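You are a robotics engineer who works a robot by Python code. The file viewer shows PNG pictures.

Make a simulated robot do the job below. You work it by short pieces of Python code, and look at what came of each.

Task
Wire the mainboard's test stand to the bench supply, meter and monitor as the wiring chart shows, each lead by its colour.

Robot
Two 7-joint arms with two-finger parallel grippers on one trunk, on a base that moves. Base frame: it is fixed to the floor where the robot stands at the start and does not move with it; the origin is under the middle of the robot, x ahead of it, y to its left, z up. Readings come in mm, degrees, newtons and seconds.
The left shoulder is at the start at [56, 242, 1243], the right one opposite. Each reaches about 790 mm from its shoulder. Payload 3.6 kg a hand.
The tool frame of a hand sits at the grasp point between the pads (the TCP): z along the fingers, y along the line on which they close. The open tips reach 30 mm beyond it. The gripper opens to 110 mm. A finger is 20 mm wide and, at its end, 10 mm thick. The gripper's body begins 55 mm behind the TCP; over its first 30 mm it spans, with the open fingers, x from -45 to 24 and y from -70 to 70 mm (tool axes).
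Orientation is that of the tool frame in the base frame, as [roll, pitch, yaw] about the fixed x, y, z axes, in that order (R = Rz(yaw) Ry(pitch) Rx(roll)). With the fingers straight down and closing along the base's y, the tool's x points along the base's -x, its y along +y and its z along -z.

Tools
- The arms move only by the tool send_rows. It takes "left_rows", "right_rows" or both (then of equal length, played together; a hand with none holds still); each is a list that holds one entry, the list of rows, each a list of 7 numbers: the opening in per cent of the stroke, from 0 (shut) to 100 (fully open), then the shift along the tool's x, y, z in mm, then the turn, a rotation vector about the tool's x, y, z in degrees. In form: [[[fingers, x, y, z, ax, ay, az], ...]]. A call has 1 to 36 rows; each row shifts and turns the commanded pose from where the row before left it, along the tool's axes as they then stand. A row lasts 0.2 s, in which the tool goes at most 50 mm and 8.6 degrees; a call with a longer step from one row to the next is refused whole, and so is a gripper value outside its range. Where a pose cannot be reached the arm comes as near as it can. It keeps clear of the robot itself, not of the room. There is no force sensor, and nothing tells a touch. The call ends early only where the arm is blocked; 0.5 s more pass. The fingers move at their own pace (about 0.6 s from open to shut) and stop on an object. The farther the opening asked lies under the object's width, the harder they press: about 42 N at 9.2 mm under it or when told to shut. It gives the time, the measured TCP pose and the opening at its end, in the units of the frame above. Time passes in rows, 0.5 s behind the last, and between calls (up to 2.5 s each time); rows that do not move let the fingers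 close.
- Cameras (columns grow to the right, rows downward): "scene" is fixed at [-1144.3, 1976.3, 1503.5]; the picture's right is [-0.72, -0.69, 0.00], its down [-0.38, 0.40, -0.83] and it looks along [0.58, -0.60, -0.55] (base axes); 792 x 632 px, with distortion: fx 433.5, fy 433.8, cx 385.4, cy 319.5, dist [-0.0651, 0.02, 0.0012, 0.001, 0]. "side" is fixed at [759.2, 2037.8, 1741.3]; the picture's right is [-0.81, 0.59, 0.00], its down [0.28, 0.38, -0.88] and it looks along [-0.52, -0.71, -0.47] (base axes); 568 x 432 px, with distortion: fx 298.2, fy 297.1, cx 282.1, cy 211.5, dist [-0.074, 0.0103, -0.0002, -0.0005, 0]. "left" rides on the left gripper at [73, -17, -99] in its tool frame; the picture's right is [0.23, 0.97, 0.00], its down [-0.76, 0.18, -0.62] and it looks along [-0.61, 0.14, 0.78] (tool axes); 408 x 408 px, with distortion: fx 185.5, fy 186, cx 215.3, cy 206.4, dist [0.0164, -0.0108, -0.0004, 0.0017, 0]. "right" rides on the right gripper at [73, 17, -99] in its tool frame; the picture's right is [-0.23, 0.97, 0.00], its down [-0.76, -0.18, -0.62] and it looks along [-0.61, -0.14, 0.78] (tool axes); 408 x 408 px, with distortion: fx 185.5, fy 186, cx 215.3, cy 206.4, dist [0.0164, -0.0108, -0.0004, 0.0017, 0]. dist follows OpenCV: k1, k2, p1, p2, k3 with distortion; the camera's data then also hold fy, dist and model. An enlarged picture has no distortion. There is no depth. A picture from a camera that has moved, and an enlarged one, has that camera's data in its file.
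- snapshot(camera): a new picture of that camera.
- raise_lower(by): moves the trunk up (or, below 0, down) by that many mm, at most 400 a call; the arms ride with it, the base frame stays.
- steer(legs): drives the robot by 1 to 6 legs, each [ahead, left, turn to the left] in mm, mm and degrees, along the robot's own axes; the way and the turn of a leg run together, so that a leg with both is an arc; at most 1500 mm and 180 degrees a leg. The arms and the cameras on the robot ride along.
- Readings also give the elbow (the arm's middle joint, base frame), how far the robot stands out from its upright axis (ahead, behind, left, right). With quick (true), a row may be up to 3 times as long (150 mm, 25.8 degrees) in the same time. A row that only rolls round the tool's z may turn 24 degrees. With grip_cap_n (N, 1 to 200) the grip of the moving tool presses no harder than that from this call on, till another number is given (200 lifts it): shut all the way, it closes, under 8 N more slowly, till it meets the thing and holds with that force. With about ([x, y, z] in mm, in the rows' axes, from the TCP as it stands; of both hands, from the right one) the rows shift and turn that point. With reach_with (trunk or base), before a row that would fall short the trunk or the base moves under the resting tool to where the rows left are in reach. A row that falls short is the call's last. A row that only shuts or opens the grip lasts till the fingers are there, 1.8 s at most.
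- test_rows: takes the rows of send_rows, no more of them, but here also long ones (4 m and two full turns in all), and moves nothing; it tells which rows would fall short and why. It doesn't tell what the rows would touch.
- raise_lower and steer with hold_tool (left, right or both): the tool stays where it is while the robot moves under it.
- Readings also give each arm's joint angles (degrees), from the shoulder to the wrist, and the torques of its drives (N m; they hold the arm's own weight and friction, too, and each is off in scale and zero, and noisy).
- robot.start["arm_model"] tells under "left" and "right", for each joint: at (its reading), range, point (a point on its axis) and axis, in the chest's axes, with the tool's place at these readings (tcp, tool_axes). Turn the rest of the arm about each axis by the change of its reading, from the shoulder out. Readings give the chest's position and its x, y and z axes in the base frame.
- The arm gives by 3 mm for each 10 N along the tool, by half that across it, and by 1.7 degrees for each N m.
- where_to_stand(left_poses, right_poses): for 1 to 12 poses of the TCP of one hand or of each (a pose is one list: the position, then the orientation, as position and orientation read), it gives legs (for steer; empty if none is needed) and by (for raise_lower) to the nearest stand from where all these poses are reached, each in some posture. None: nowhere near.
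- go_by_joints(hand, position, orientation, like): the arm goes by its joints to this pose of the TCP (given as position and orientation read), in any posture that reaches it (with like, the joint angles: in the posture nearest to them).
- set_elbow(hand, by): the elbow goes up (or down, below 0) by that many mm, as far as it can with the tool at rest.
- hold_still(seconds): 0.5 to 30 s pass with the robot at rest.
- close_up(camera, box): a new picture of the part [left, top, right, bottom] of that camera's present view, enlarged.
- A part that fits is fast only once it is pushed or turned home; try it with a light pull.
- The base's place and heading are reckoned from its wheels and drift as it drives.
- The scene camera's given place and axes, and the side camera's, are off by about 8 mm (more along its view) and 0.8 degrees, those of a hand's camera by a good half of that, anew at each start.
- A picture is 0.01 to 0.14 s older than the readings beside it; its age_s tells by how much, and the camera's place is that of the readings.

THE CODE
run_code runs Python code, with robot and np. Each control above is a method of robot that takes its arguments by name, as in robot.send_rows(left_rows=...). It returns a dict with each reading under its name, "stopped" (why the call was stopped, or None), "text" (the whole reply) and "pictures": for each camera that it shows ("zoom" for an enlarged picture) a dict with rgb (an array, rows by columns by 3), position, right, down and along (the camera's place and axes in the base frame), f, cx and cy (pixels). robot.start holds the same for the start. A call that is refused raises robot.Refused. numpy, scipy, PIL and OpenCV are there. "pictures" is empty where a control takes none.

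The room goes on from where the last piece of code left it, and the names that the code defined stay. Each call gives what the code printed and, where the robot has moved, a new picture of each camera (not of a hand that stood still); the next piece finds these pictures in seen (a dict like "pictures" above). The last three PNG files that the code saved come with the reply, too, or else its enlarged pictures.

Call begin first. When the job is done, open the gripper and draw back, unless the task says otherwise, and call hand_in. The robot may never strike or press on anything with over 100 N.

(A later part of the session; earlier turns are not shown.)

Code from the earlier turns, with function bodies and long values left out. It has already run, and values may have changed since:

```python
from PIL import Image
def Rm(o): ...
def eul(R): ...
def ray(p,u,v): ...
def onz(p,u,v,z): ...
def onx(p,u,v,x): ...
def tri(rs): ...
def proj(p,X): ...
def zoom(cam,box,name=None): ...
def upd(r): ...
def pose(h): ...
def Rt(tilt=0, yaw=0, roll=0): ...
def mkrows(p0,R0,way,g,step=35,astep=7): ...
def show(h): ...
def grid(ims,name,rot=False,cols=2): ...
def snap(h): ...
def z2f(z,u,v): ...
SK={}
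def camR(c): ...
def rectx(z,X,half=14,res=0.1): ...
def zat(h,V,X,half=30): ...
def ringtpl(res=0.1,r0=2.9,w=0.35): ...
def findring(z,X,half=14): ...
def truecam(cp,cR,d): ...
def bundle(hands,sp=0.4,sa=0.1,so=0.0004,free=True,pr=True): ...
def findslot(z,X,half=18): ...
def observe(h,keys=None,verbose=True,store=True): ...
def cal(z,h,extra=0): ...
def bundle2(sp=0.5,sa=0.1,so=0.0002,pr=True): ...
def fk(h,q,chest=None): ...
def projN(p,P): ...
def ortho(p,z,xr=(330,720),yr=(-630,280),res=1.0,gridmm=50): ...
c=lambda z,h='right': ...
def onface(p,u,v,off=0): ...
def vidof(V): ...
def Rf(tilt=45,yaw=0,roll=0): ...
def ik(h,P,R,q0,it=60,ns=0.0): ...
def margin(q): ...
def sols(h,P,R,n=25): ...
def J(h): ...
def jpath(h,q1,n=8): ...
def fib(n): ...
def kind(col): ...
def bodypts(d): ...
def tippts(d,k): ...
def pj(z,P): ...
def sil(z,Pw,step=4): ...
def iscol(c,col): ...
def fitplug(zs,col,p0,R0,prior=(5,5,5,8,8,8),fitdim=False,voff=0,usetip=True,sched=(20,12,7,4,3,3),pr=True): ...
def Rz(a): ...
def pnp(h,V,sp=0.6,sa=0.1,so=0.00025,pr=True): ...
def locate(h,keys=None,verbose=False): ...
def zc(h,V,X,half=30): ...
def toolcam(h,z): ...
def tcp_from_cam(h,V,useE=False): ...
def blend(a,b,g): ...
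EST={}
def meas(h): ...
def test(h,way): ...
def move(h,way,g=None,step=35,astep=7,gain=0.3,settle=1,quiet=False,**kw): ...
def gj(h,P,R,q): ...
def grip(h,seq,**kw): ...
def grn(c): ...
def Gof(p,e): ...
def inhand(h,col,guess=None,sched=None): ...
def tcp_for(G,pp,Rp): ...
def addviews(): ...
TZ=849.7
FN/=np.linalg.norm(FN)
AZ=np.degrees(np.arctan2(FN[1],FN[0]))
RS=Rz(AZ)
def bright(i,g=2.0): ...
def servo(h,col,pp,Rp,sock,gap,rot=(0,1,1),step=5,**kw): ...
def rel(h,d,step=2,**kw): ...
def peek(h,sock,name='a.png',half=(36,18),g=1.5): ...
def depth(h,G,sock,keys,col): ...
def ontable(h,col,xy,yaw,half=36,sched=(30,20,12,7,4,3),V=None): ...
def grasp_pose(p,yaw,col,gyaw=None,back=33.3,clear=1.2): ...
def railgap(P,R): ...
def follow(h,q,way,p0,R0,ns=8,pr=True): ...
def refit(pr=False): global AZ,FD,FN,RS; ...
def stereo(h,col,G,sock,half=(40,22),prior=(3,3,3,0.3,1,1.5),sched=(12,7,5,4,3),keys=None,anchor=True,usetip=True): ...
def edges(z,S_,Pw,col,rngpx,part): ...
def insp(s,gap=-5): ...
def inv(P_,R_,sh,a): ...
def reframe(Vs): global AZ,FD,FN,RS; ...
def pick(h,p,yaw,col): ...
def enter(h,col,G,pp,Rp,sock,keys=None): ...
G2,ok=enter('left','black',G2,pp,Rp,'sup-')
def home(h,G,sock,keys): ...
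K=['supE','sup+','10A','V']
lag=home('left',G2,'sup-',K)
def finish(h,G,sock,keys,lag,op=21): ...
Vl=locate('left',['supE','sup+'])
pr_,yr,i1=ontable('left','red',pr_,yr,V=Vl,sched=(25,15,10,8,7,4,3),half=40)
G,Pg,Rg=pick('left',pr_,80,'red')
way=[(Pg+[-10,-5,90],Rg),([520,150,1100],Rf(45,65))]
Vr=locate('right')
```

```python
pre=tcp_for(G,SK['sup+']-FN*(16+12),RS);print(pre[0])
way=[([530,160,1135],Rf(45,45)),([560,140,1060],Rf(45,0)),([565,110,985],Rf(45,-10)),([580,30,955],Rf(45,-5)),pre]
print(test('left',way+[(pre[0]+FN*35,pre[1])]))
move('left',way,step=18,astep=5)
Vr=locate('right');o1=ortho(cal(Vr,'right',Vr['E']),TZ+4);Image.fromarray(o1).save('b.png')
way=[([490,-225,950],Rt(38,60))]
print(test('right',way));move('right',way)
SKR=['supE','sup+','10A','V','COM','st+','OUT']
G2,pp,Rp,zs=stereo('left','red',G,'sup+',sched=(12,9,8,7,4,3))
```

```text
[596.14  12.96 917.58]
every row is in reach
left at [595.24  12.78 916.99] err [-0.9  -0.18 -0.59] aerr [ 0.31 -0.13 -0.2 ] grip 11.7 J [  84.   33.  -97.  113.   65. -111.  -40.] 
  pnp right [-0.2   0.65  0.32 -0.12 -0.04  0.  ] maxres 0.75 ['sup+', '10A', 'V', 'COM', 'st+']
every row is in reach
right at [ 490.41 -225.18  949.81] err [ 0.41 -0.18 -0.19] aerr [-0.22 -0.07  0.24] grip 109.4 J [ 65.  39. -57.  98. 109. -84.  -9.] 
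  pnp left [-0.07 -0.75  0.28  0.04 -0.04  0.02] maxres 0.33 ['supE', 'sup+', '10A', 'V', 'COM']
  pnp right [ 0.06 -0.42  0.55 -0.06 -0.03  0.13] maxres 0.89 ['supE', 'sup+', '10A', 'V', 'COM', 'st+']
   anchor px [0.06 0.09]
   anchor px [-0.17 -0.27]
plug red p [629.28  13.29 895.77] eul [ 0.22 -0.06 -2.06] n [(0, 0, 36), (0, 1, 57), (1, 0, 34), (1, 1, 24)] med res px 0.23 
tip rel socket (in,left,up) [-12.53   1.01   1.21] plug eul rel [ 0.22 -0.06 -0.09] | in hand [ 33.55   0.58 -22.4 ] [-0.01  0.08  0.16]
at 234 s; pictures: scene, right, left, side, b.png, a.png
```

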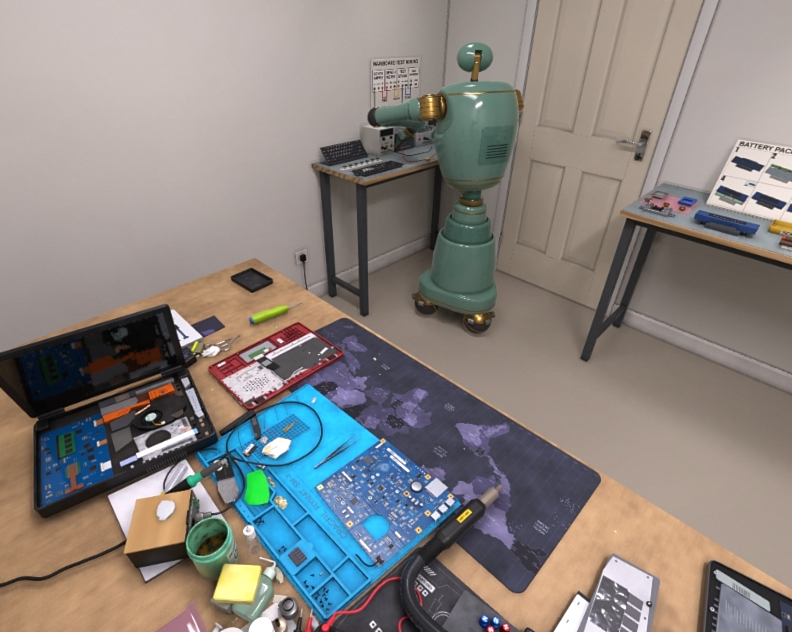

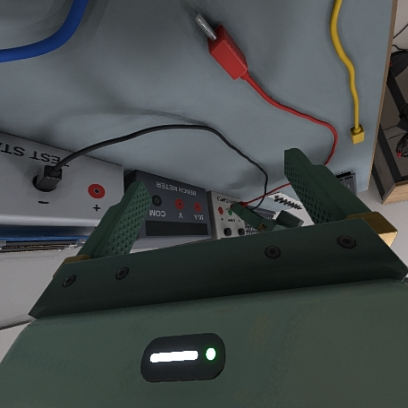

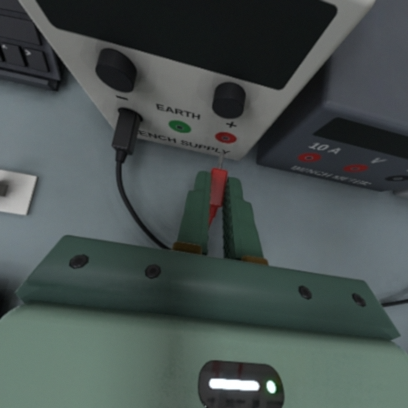

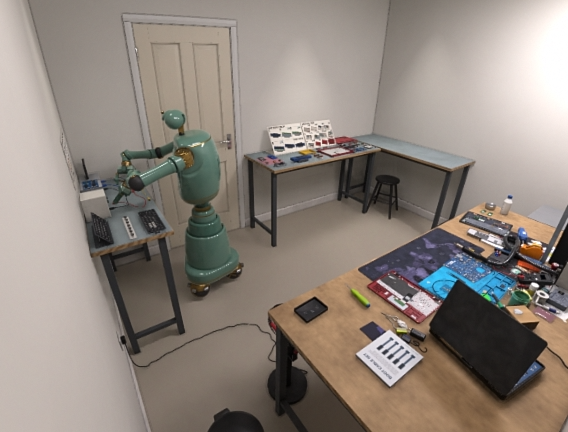

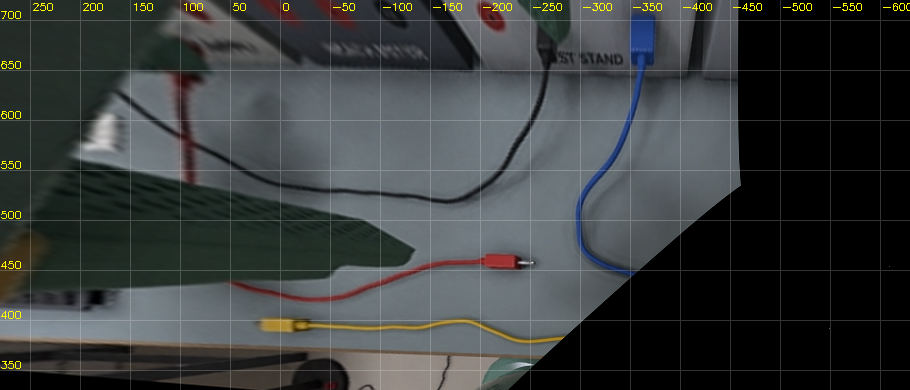

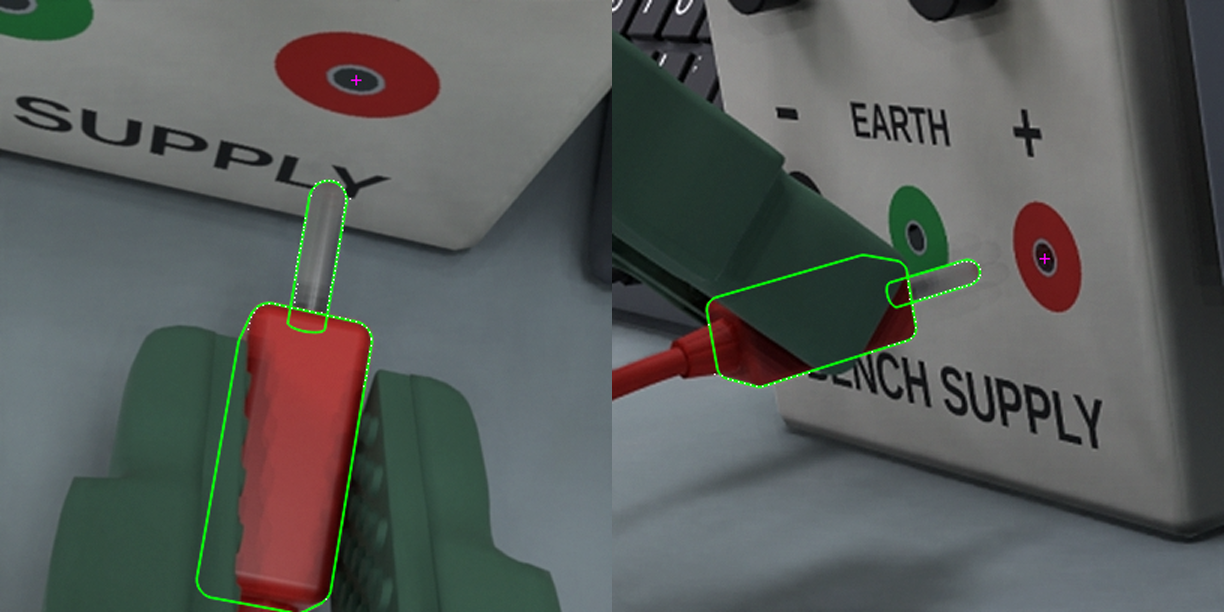

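```python
G2,ok=enter('left','red',G2,pp,Rp,'sup+')
```

```text
left at [601.56  13.63 916.86] err [-0.32  2.    0.63] aerr [ 0.22 -0.15 -0.28] grip 11.7 J [  84.   33.  -97.  112.   64. -110.  -42.] 
  pnp left [ 0.28 -0.42  0.2   0.02  0.08 -0.03] maxres 0.41 ['supE', 'sup+', '10A', 'V']
  pnp right [ 0.06 -0.41  0.51 -0.07 -0.02  0.14] maxres 0.94 ['sup+', '10A', 'V', 'COM', 'st+']
   anchor px [0.1  0.02]
   anchor px [-0.13 -0.33]
plug red p [635.62  12.8  894.13] eul [ 0.25  0.13 -2.  ] n [(0, 0, 36), (0, 1, 48), (1, 0, 33), (1, 1, 31)] med res px 0.30 
tip rel socket (in,left,up) [-6.18  0.75 -0.49] plug eul rel [ 0.25  0.13 -0.04] | in hand [ 33.56   0.58 -22.48] [-0.02  0.32  0.22]
left at [605.29  10.28 918.53] err [-0.34 -1.06  1.62] aerr [0.05 0.08 0.26] grip 11.7 J [  84.   33.  -97.  111.   64. -110.  -42.] 
left at [611.53  12.16 917.27] err [-2.1   1.08  0.36] aerr [0.24 0.14 0.39] grip 11.7 J [  84.   33.  -96.  109.   64. -108.  -44.]
at 237 s; pictures: scene, left, side, a.png, b.png
```

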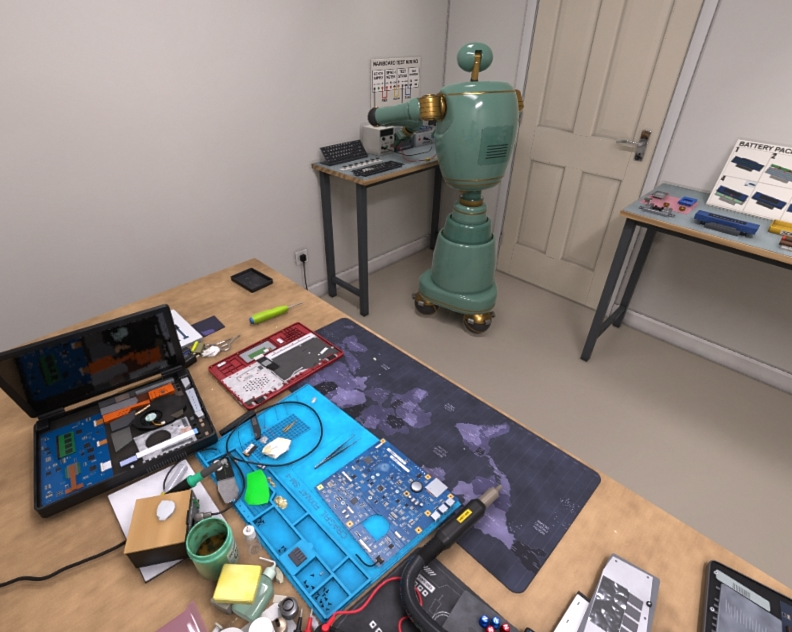

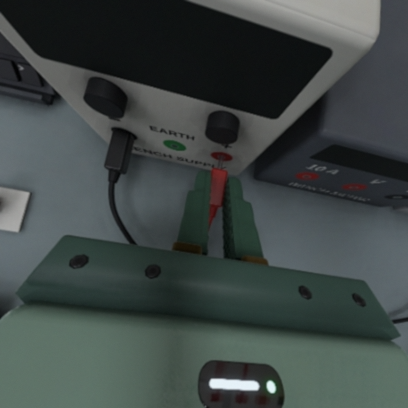

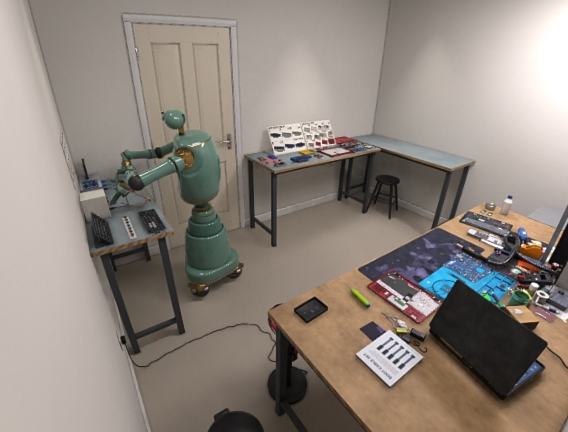

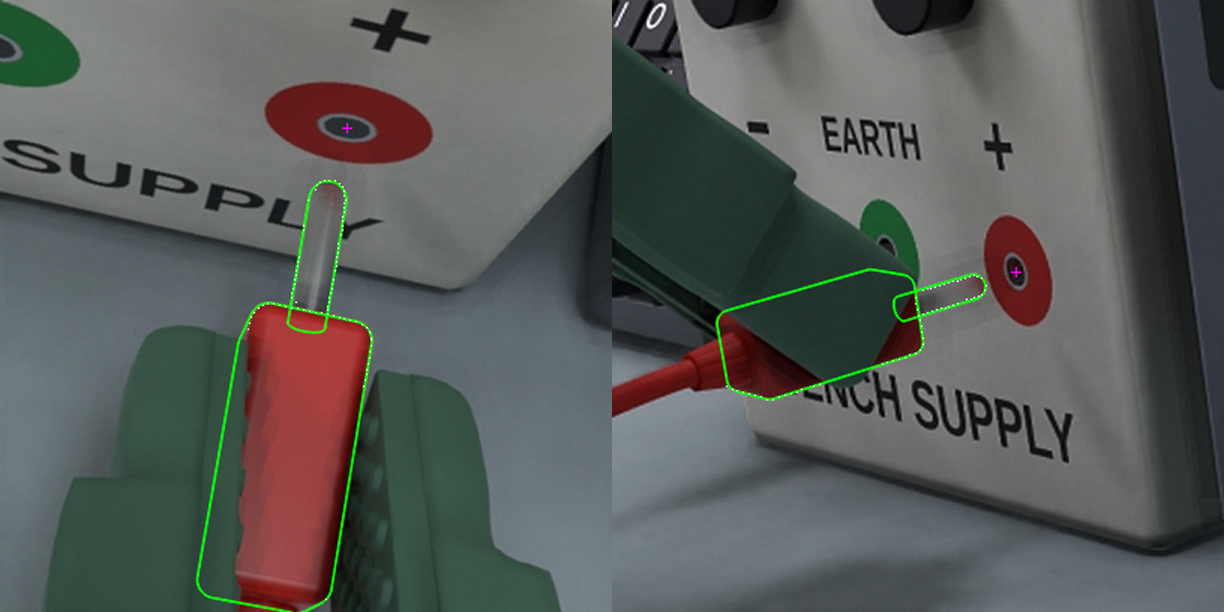

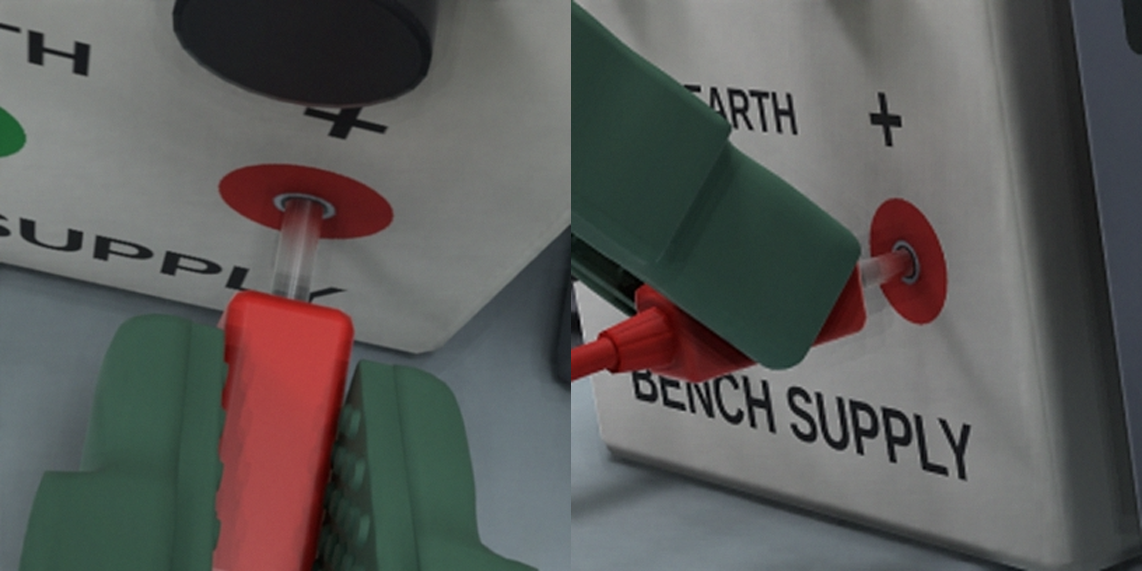

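```python
K=['supE','10A','V']
lag=home('left',G2,'sup+',K);print(lag)
```

```text
left at [623.93  12.02 917.48] err [-3.69  1.42  0.57] aerr [-0.04  0.54  0.11] grip 11.7 J [  85.   33.  -96.  107.   63. -105.  -47.] 
  pnp left [-0.06 -0.18  0.83 -0.01  0.01  0.04] maxres 0.8 ['supE', '10A', 'V']
   body front rel socket [0.02 0.02 0.4 ]
left at [623.92  12.12 917.4 ] err [-5.    1.57  0.49] aerr [-0.06  0.49  0.1 ] grip 11.7 J [  85.   33.  -96.  107.   63. -105.  -47.] 
  pnp left [-0.02 -0.18  0.85 -0.    0.01  0.04] maxres 0.71 ['supE', '10A', 'V']
   body front rel socket [0.05 0.04 0.37]
5.050437299233851
at 240 s; pictures: scene, left, side, a.png
```

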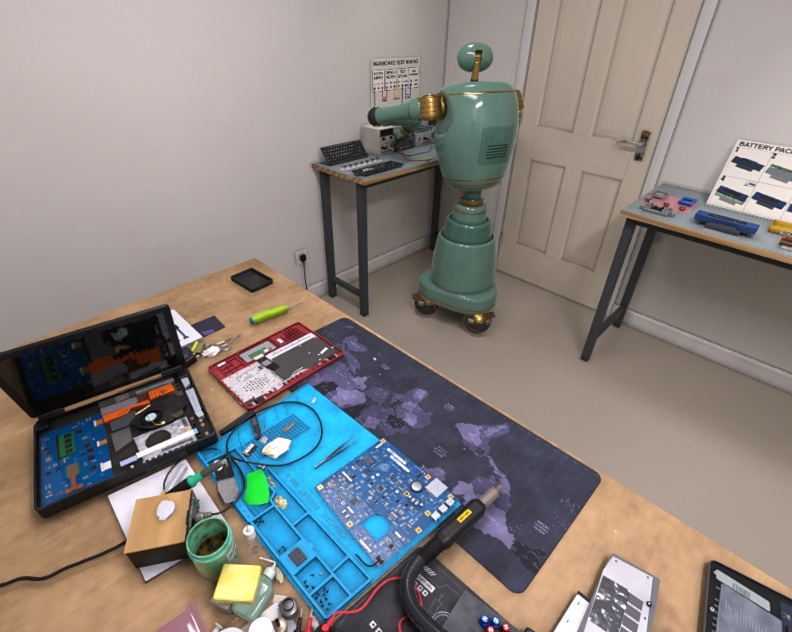

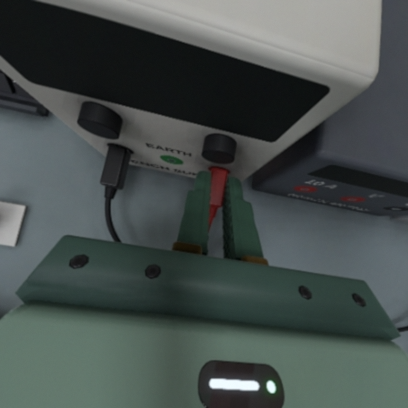

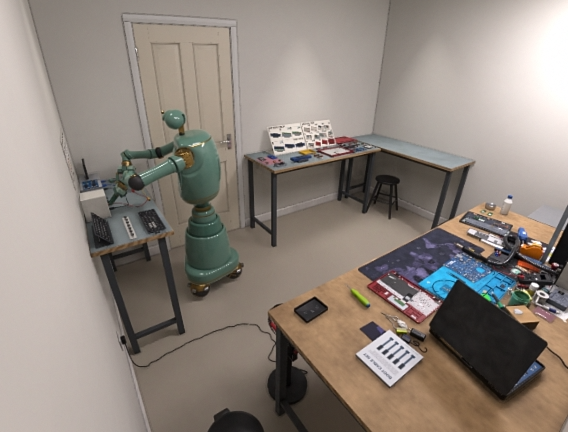

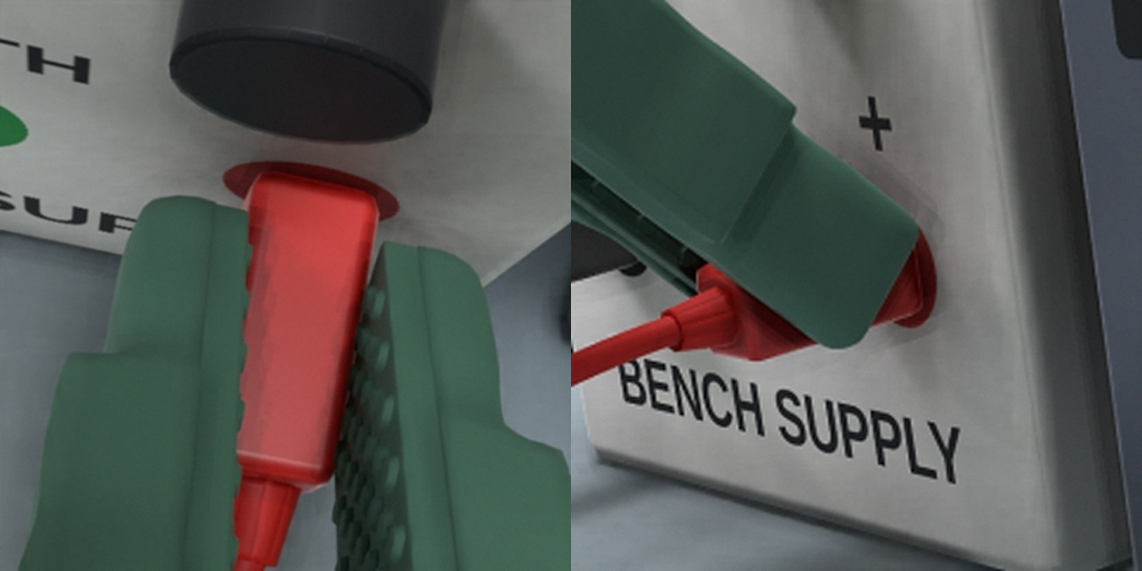

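```python
rel('left',[0,1.0,0],quiet=True)
finish('left',G2,'sup+',K,lag)
SKR=['supE','10A','V','COM','st+','OUT']
way=[([560,30,1000],Rf(45,0)),([510,120,1030],Rf(15,60)),([490,170,1020],Rt(10,-85)),([490,170,960],Rt(36,-60))]
print(test('left',way));move('left',way,g=100)
Vr=locate('right')
pr2,yr2,i1=ontable('right','red',(458,-234),-93,V=Vr,half=45)
Pg,Rg=grasp_pose(pr2,yr2,'red')
way=[([470,-240,1020],Rt(10,75)),([460,-215,990],Rf(25,yr2)),(Pg+[0,0,32],Rg)]
pre=insp('10A',28)
print(test('right',way+[(Pg,Rg),(Pg+[20,0,100],Rg),([560,-110,990],Rf(45,-35)),pre,insp('10A')]))
grid([i1],'a.png',cols=1)
```

```text
left at [623.51  11.86 916.88] err [ 0.3   0.11 -0.03] aerr [-0.34 -0.09 -0.1 ] grip 11.7 J [  84.   33.  -96.  108.   62. -105.  -46.] 
  pnp left [-0.62 -0.58  0.81  0.03 -0.07 -0.  ] maxres 0.27 ['supE', '10A', 'V']
   body front rel socket [0.11 0.1  0.13]
left grip 22.9 [625.8, 11.1, 916.9]
left at [605.03  12.88 939.54] err [0.72 0.49 0.63] aerr [-0.22  0.13  0.16] grip 22.9 J [  86.   34.  -95.  113.   68. -112.  -42.] 
every row is in reach
left at [490.33 170.95 958.67] err [ 0.33  0.95 -1.33] aerr [ 0.14  0.1  -0.16] grip 109.8 J [ 89.  88. -97. 143.  78. -54.  37.] 
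  pnp right [ 0.49 -0.15  1.13 -0.02  0.01  0.05] maxres 0.76 ['10A', 'V', 'COM', 'st+']
plug red p [ 459.65 -239.95  856.09] eul [  0.06  -0.01 -83.27] n [(0, 0, 95), (0, 1, 78)] med res px 0.10 
every row is in reach
at 252 s; pictures: scene, left, side, b.png, a.png
```

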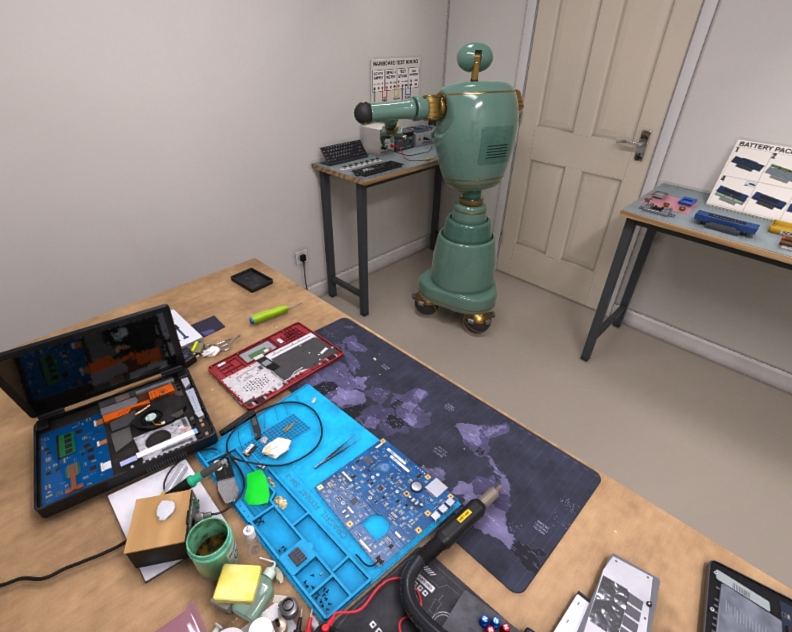

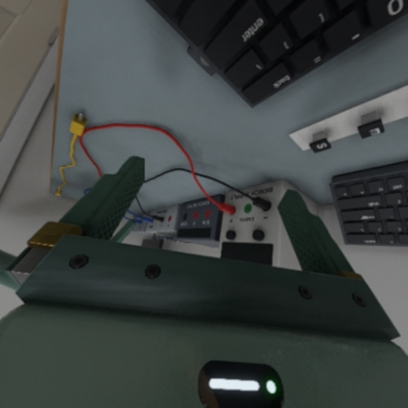

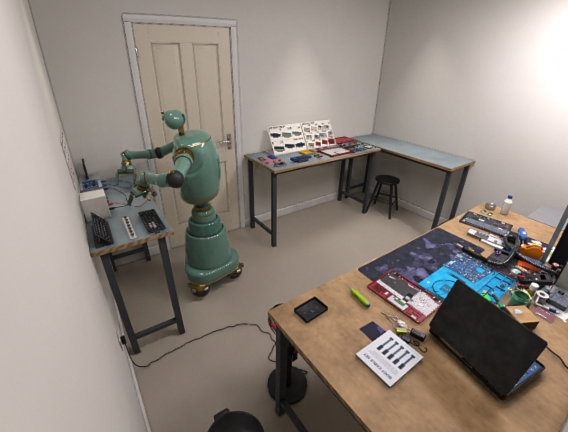

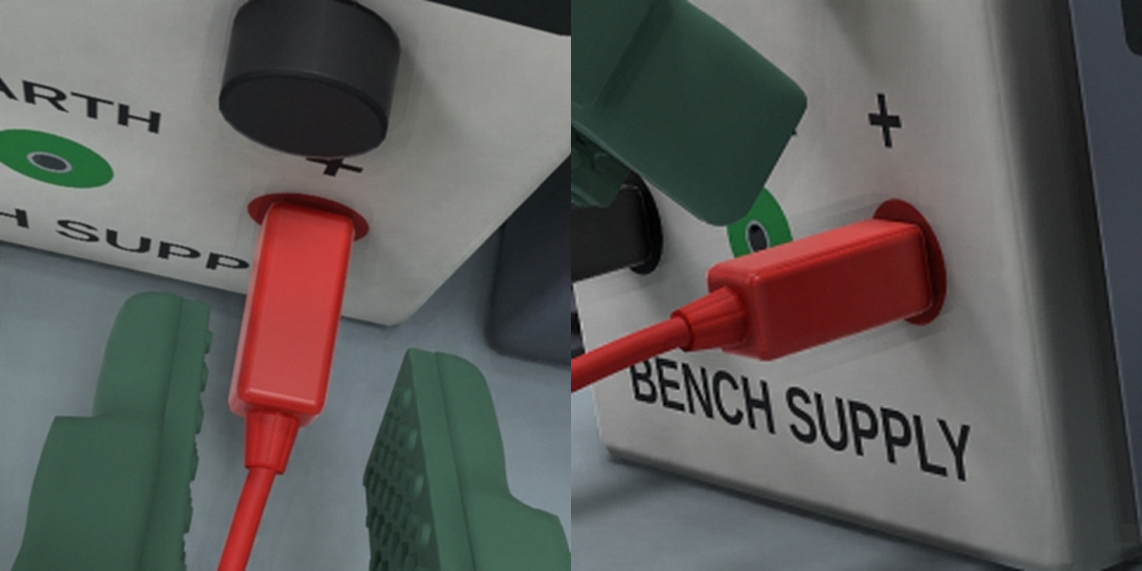

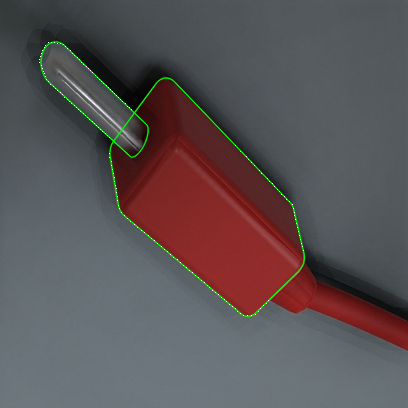

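```python
move('right',way,g=25)
Vr=locate('right')
pr2,yr2,i1=ontable('right','red',pr2,yr2,V=Vr,sched=(20,12,8,7,4,3),half=40)
G,Pg,Rg=pick('right',pr2,yr2,'red')
grid([i1],'a.png',cols=1)
```

```text
right at [ 455.52 -207.57  912.02] err [-0.22 -0.69  0.82] aerr [-0.07 -0.21 -0.12] grip 27.0 J [  95.    6. -111.   94.  118. -140.   26.] 
  pnp right [-0.27  0.91 -0.2  -0.06 -0.04 -0.08] maxres 0.15 ['st+']
plug red p [ 458.83 -239.8   856.09] eul [  0.03  -0.02 -83.28] n [(0, 0, 99), (0, 1, 38)] med res px 0.25 
right at [ 454.04 -206.11  878.4 ] err [-0.89  0.62 -0.8 ] aerr [ 0.   -0.11 -0.11] grip 27.0 J [  90.    6. -111.   91.  112. -138.   24.] 
right grip 11.8 [453.8, -205.9, 878.0]
in hand (level frame) [ 34.82  -0.25 -23.17] eul [-0.16  0.27  0.47]
right at [ 455.43 -206.49  910.06] err [0.5  0.23 0.86] aerr [ 0.01  0.01 -0.12] grip 11.7 J [  95.    6. -111.   94.  118. -140.   26.]
at 259 s; pictures: scene, right, side, c.png, a.png
```

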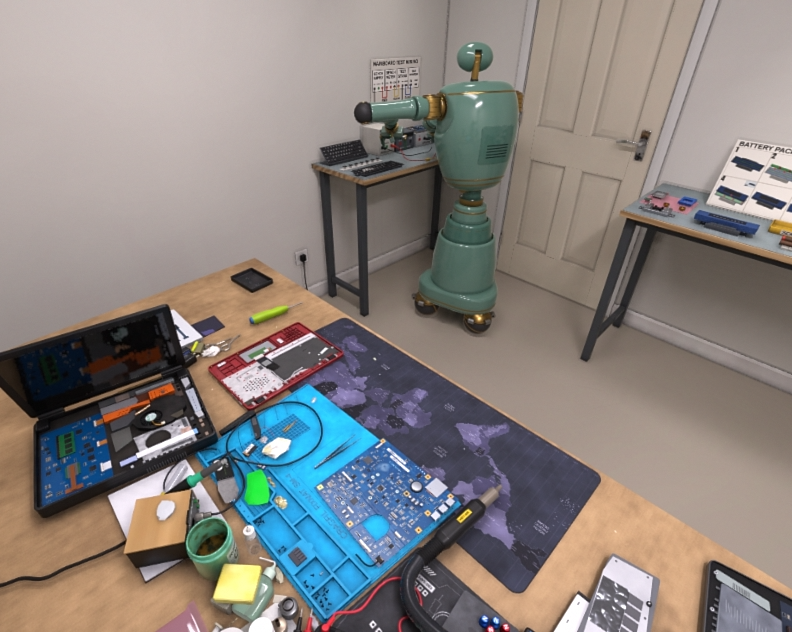

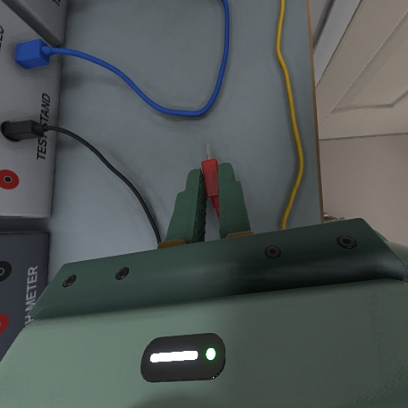

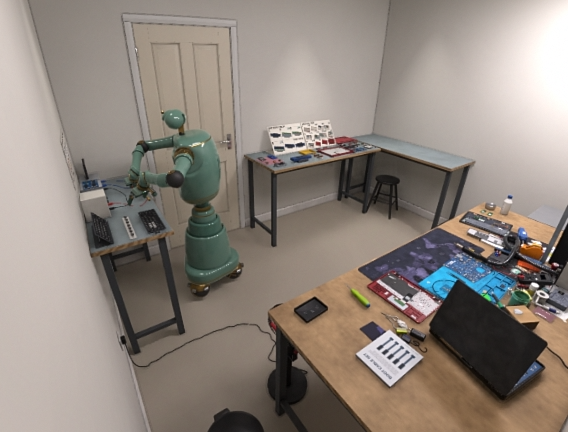

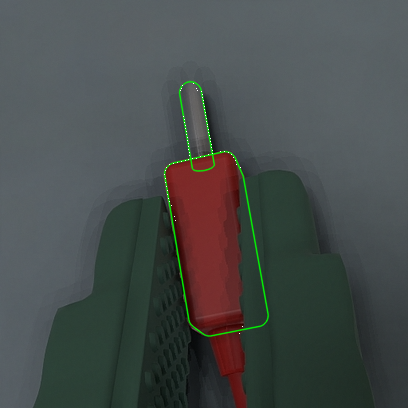

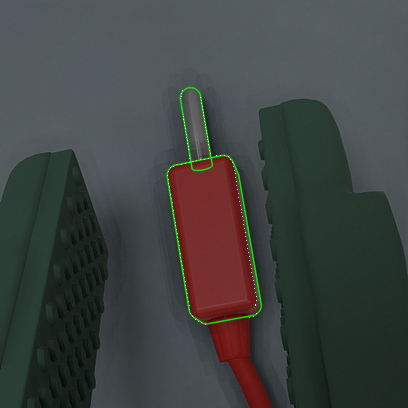

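```python
G=Gof([34.3,-0.25,-22.4],[0,0,0])
pre=tcp_for(G,SK['10A']-FN*(16+12),RS);print(pre[0])
way=[([490,-205,970],Rf(45,-70)),([550,-170,1010],Rf(45,-45)),([580,-90,1000],Rf(45,-15)),(pre[0]+[-3,0,35],pre[1]),pre]
print(test('right',way+[(pre[0]+FN*35,pre[1])]))
move('right',way,step=18,astep=5)
G2,pp,Rp,zs=stereo('right','red',G,'10A',sched=(12,9,8,7,4,3))
```

```text
[592.88 -62.38 916.93]
every row is in reach
right at [591.83 -61.07 917.18] err [-1.05  1.31  0.25] aerr [-0.09 -0.29 -0.03] grip 11.7 J [ 80.   5. -91.  88.  52. -82. -83.] 
  pnp right [-0.19 -1.53  1.16  0.04 -0.05 -0.02] maxres 0.65 ['supE', '10A', 'V', 'COM']
  pnp left [ 0.36  0.62 -0.14 -0.12  0.05  0.  ] maxres 0.18 ['supE', '10A']
   anchor px [-0.09 -0.15]
   anchor px [ 0.05 -0.06]
plug red p [627.47 -62.8  894.23] eul [-0.06 -0.06 -2.27] n [(0, 0, 38), (0, 1, 48), (1, 0, 34), (1, 1, 19)] med res px 0.29 
tip rel socket (in,left,up) [-11.72   0.93  -0.28] plug eul rel [-0.06 -0.06 -0.31] | in hand [ 34.56  -0.45 -22.62] [-0.    0.27 -0.27]
at 264 s; pictures: scene, right, side, a.png
```

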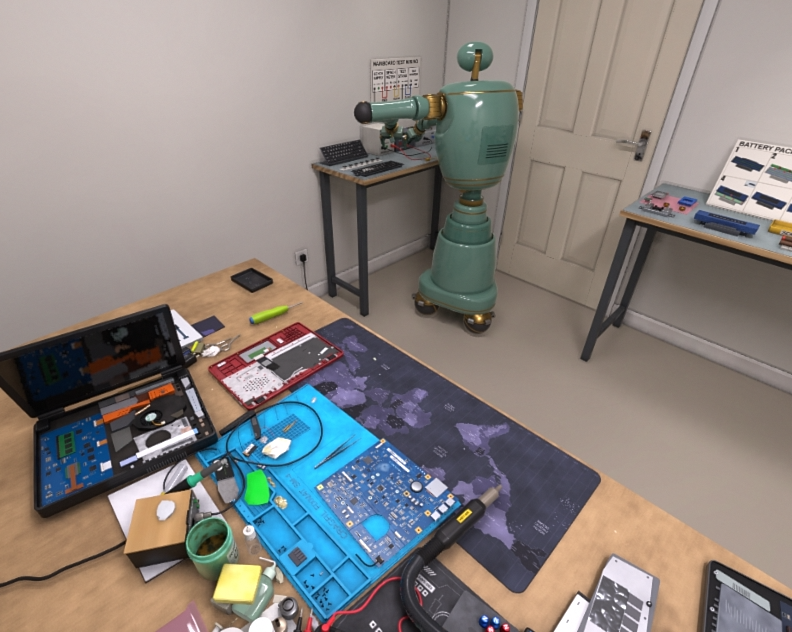

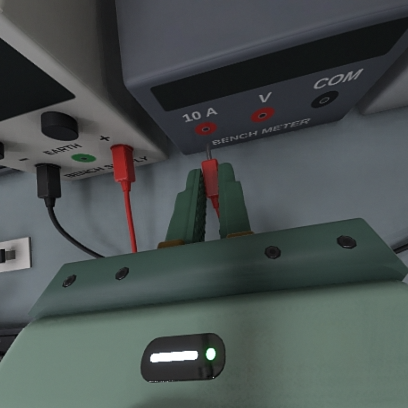

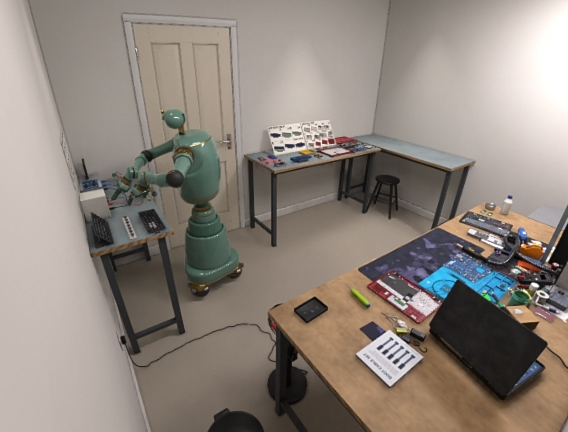

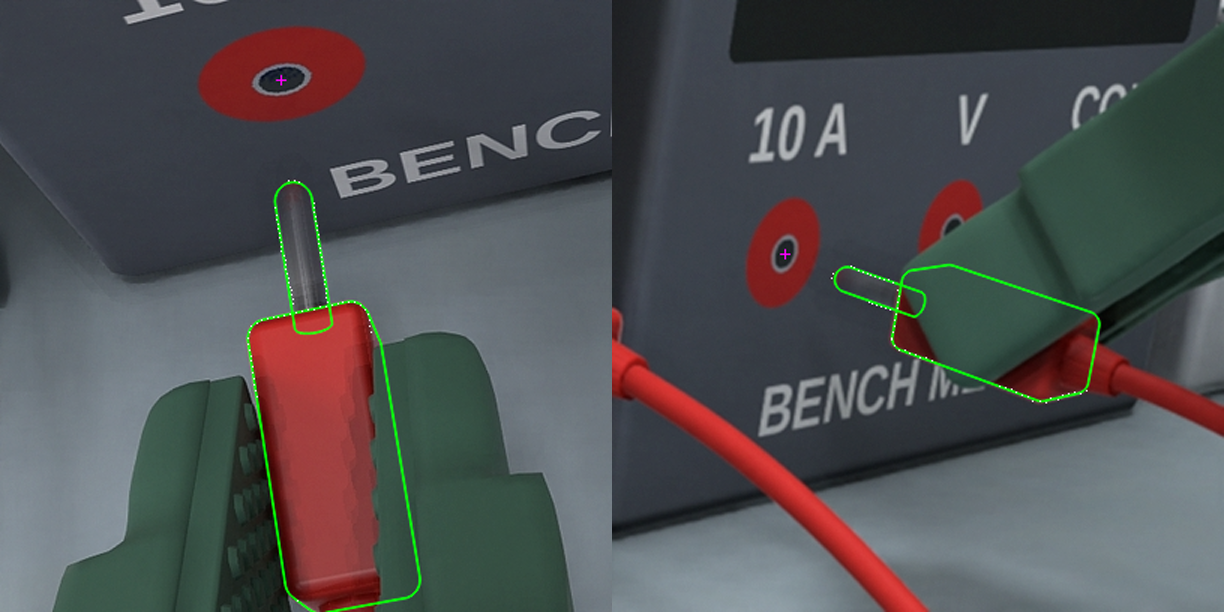

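```python
G2,ok=enter('right','red',G2,pp,Rp,'10A')
```

```text
right at [597.67 -63.58 918.25] err [-0.09 -0.29  0.93] aerr [0.17 0.09 0.2 ] grip 11.7 J [ 80.   5. -91.  86.  52. -80. -84.] 
  pnp right [-1.35 -0.91  0.09  0.06 -0.09  0.06] maxres 0.67 ['supE', '10A', 'V', 'COM']
  pnp left [ 0.35  0.62 -0.14 -0.12  0.05  0.  ] maxres 0.18 ['supE', '10A']
   anchor px [ 0.09 -0.07]
   anchor px [ 0.05 -0.06]
plug red p [633.56 -64.54 895.34] eul [ 0.24  0.37 -1.88] n [(0, 0, 37), (0, 1, 34), (1, 0, 32), (1, 1, 13)] med res px 0.24 
tip rel socket (in,left,up) [-5.57 -0.49  0.71] plug eul rel [0.24 0.37 0.08] | in hand [ 34.54  -0.41 -22.54] [ 0.    0.35 -0.26]
right at [601.17 -63.73 917.08] err [ 0.14 -0.73  0.19] aerr [0.07 0.08 0.11] grip 11.7 J [ 80.   5. -91.  85.  52. -80. -85.] 
right at [608.46 -63.15 916.8 ] err [-0.56  0.12 -0.08] aerr [ 0.1  -0.07  0.05] grip 11.7 J [ 80.   4. -91.  83.  52. -78. -86.]
at 268 s; pictures: scene, right, side, a.png, b.png
```

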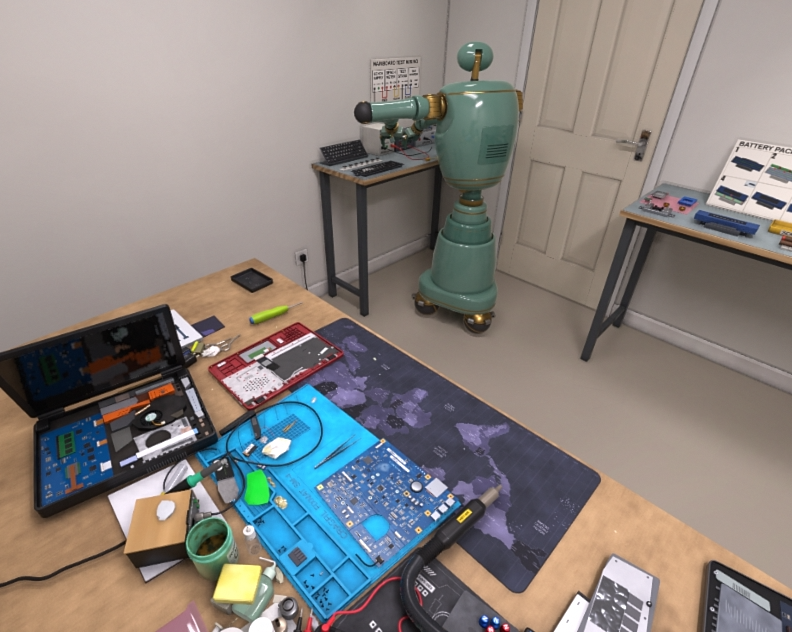

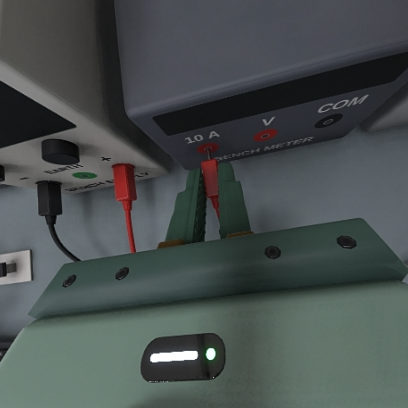

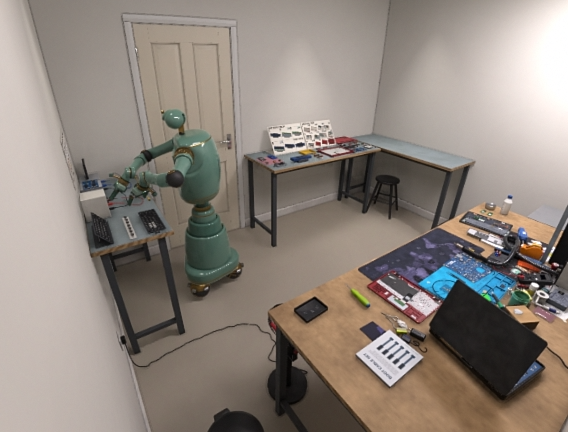

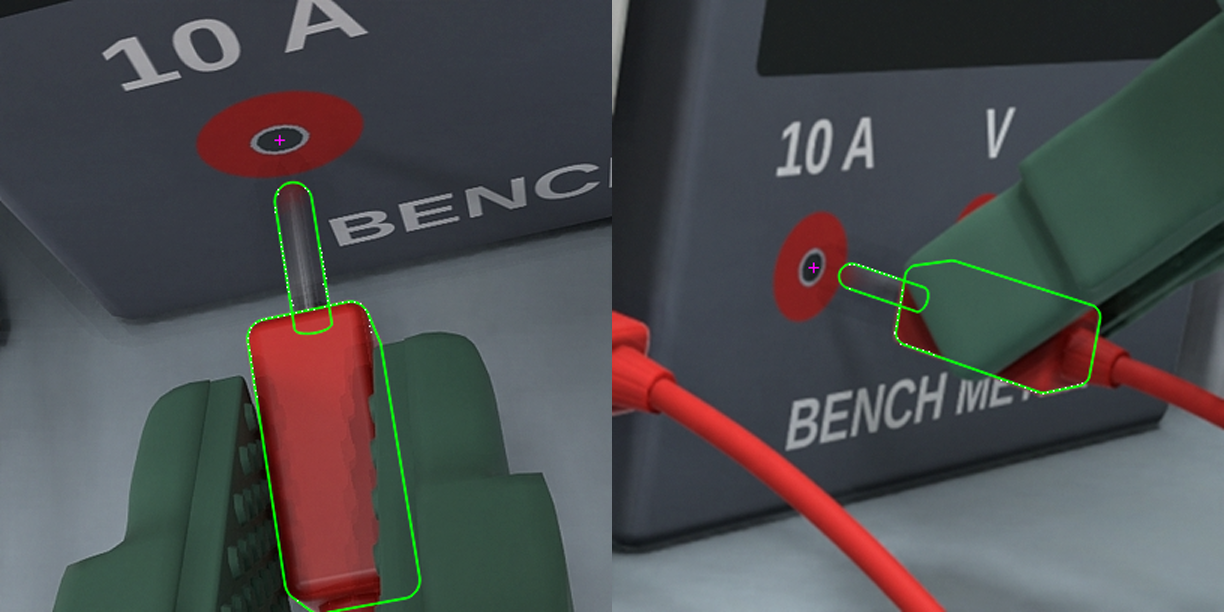

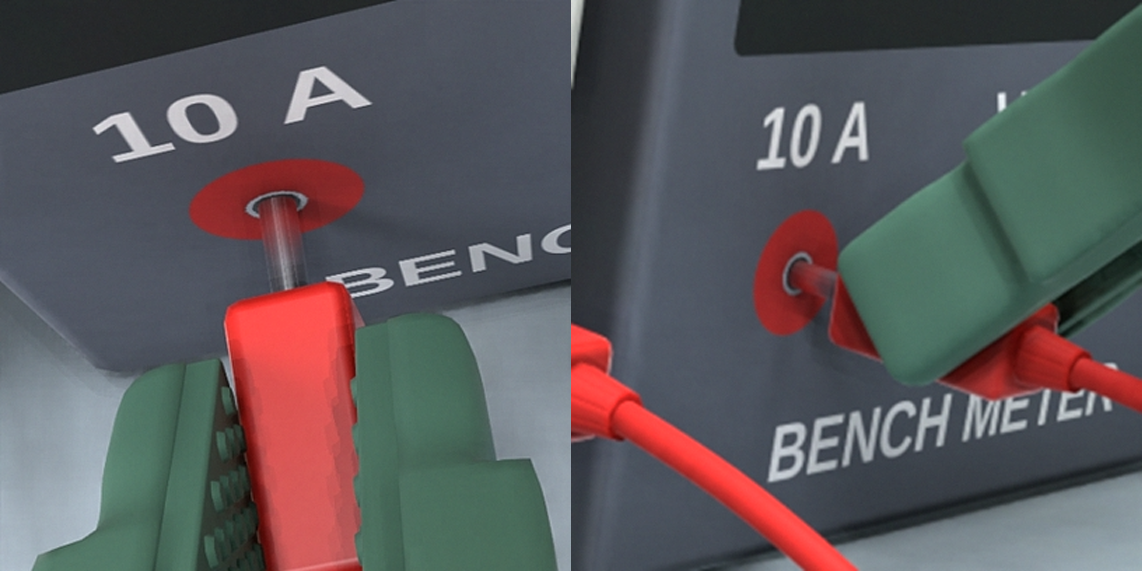

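```python
K=['supE','V','COM']
lag=home('right',G2,'10A',K);print(lag)
t=depth('right',G2,'10A',K,None)
if t[0]>-0.6 and lag>2.5:
    finish('right',G2,'10A',K,lag)
    SKR=['supE','V','COM','st+','OUT']
    move('right',[([560,-90,990],Rf(45,AZ)),([470,-300,1030],Rf(35,-45))])
    move('left',[([470,100,1030],Rt(15,-70)),([430,60,1030],Rt(0,-80))])
    Vl=locate('left');Vr=locate('right')
    grid([ortho(cal(Vl,'left',Vl['E']),TZ+4),ortho(cal(Vr,'right',Vr['E']),TZ+4)],'c.png',cols=1)
```

```text
right at [620.38 -63.33 918.07] err [-2.62  0.42  1.19] aerr [0.07 0.36 0.01] grip 11.7 J [ 81.   2. -90.  79.  53. -76. -89.] 
  pnp right [ 0.04 -0.04  0.49  0.   -0.    0.08] maxres 0.45 ['supE', 'V', 'COM']
   body front rel socket [0.06 0.02 0.3 ]
right at [620.45 -63.34 918.11] err [-3.86  0.46  1.23] aerr [ 0.07  0.4  -0.01] grip 11.7 J [ 81.   2. -90.  79.  53. -76. -89.] 
  pnp right [ 0.01 -0.03  0.53  0.    0.    0.07] maxres 0.45 ['supE', 'V', 'COM']
   body front rel socket [0.07 0.02 0.3 ]
3.869064109142575
  pnp right [ 0.01 -0.03  0.53  0.    0.    0.07] maxres 0.45 ['supE', 'V', 'COM']
   body front rel socket [0.07 0.02 0.3 ]
right at [619.91 -63.25 916.97] err [0.17 0.39 0.08] aerr [-0.01  0.05  0.02] grip 11.7 J [ 81.   3. -91.  80.  52. -76. -89.] 
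  pnp right [ 0.03 -0.75 -0.97  0.06 -0.09  0.08] maxres 0.54 ['supE', 'V', 'COM']
   body front rel socket [0.06 0.05 0.29]
right grip 22.9 [620.7, -64.5, 918.8]
right at [601.59 -63.06 939.55] err [ 0.73 -0.06  0.67] aerr [ 0.04  0.17 -0.05] grip 22.9 J [ 82.   5. -89.  86.  56. -83. -85.] 
right at [ 470.35 -298.92 1030.03] err [0.35 1.08 0.03] aerr [-0.02  0.26  0.01] grip 22.9 J [  97.   38.  -87.  115.   97. -122.  -40.] 
left at [ 430.32   61.06 1028.75] err [ 0.32  1.06 -1.25] aerr [-0.25 -0.17 -0.02] grip 109.8 J [ 112.   41.  -97.  129.  131. -103.   60.] 
  pnp left [ 0.37  0.32 -0.75 -0.    0.08  0.13] maxres 0.45 ['supE', 'V']
  pnp right [-1.07  0.39 -0.03 -0.05 -0.14 -0.01] maxres 0.51 ['V', 'COM', 'st+']
at 281 s; pictures: scene, right, left, side, a.png, b.png, c.png
```

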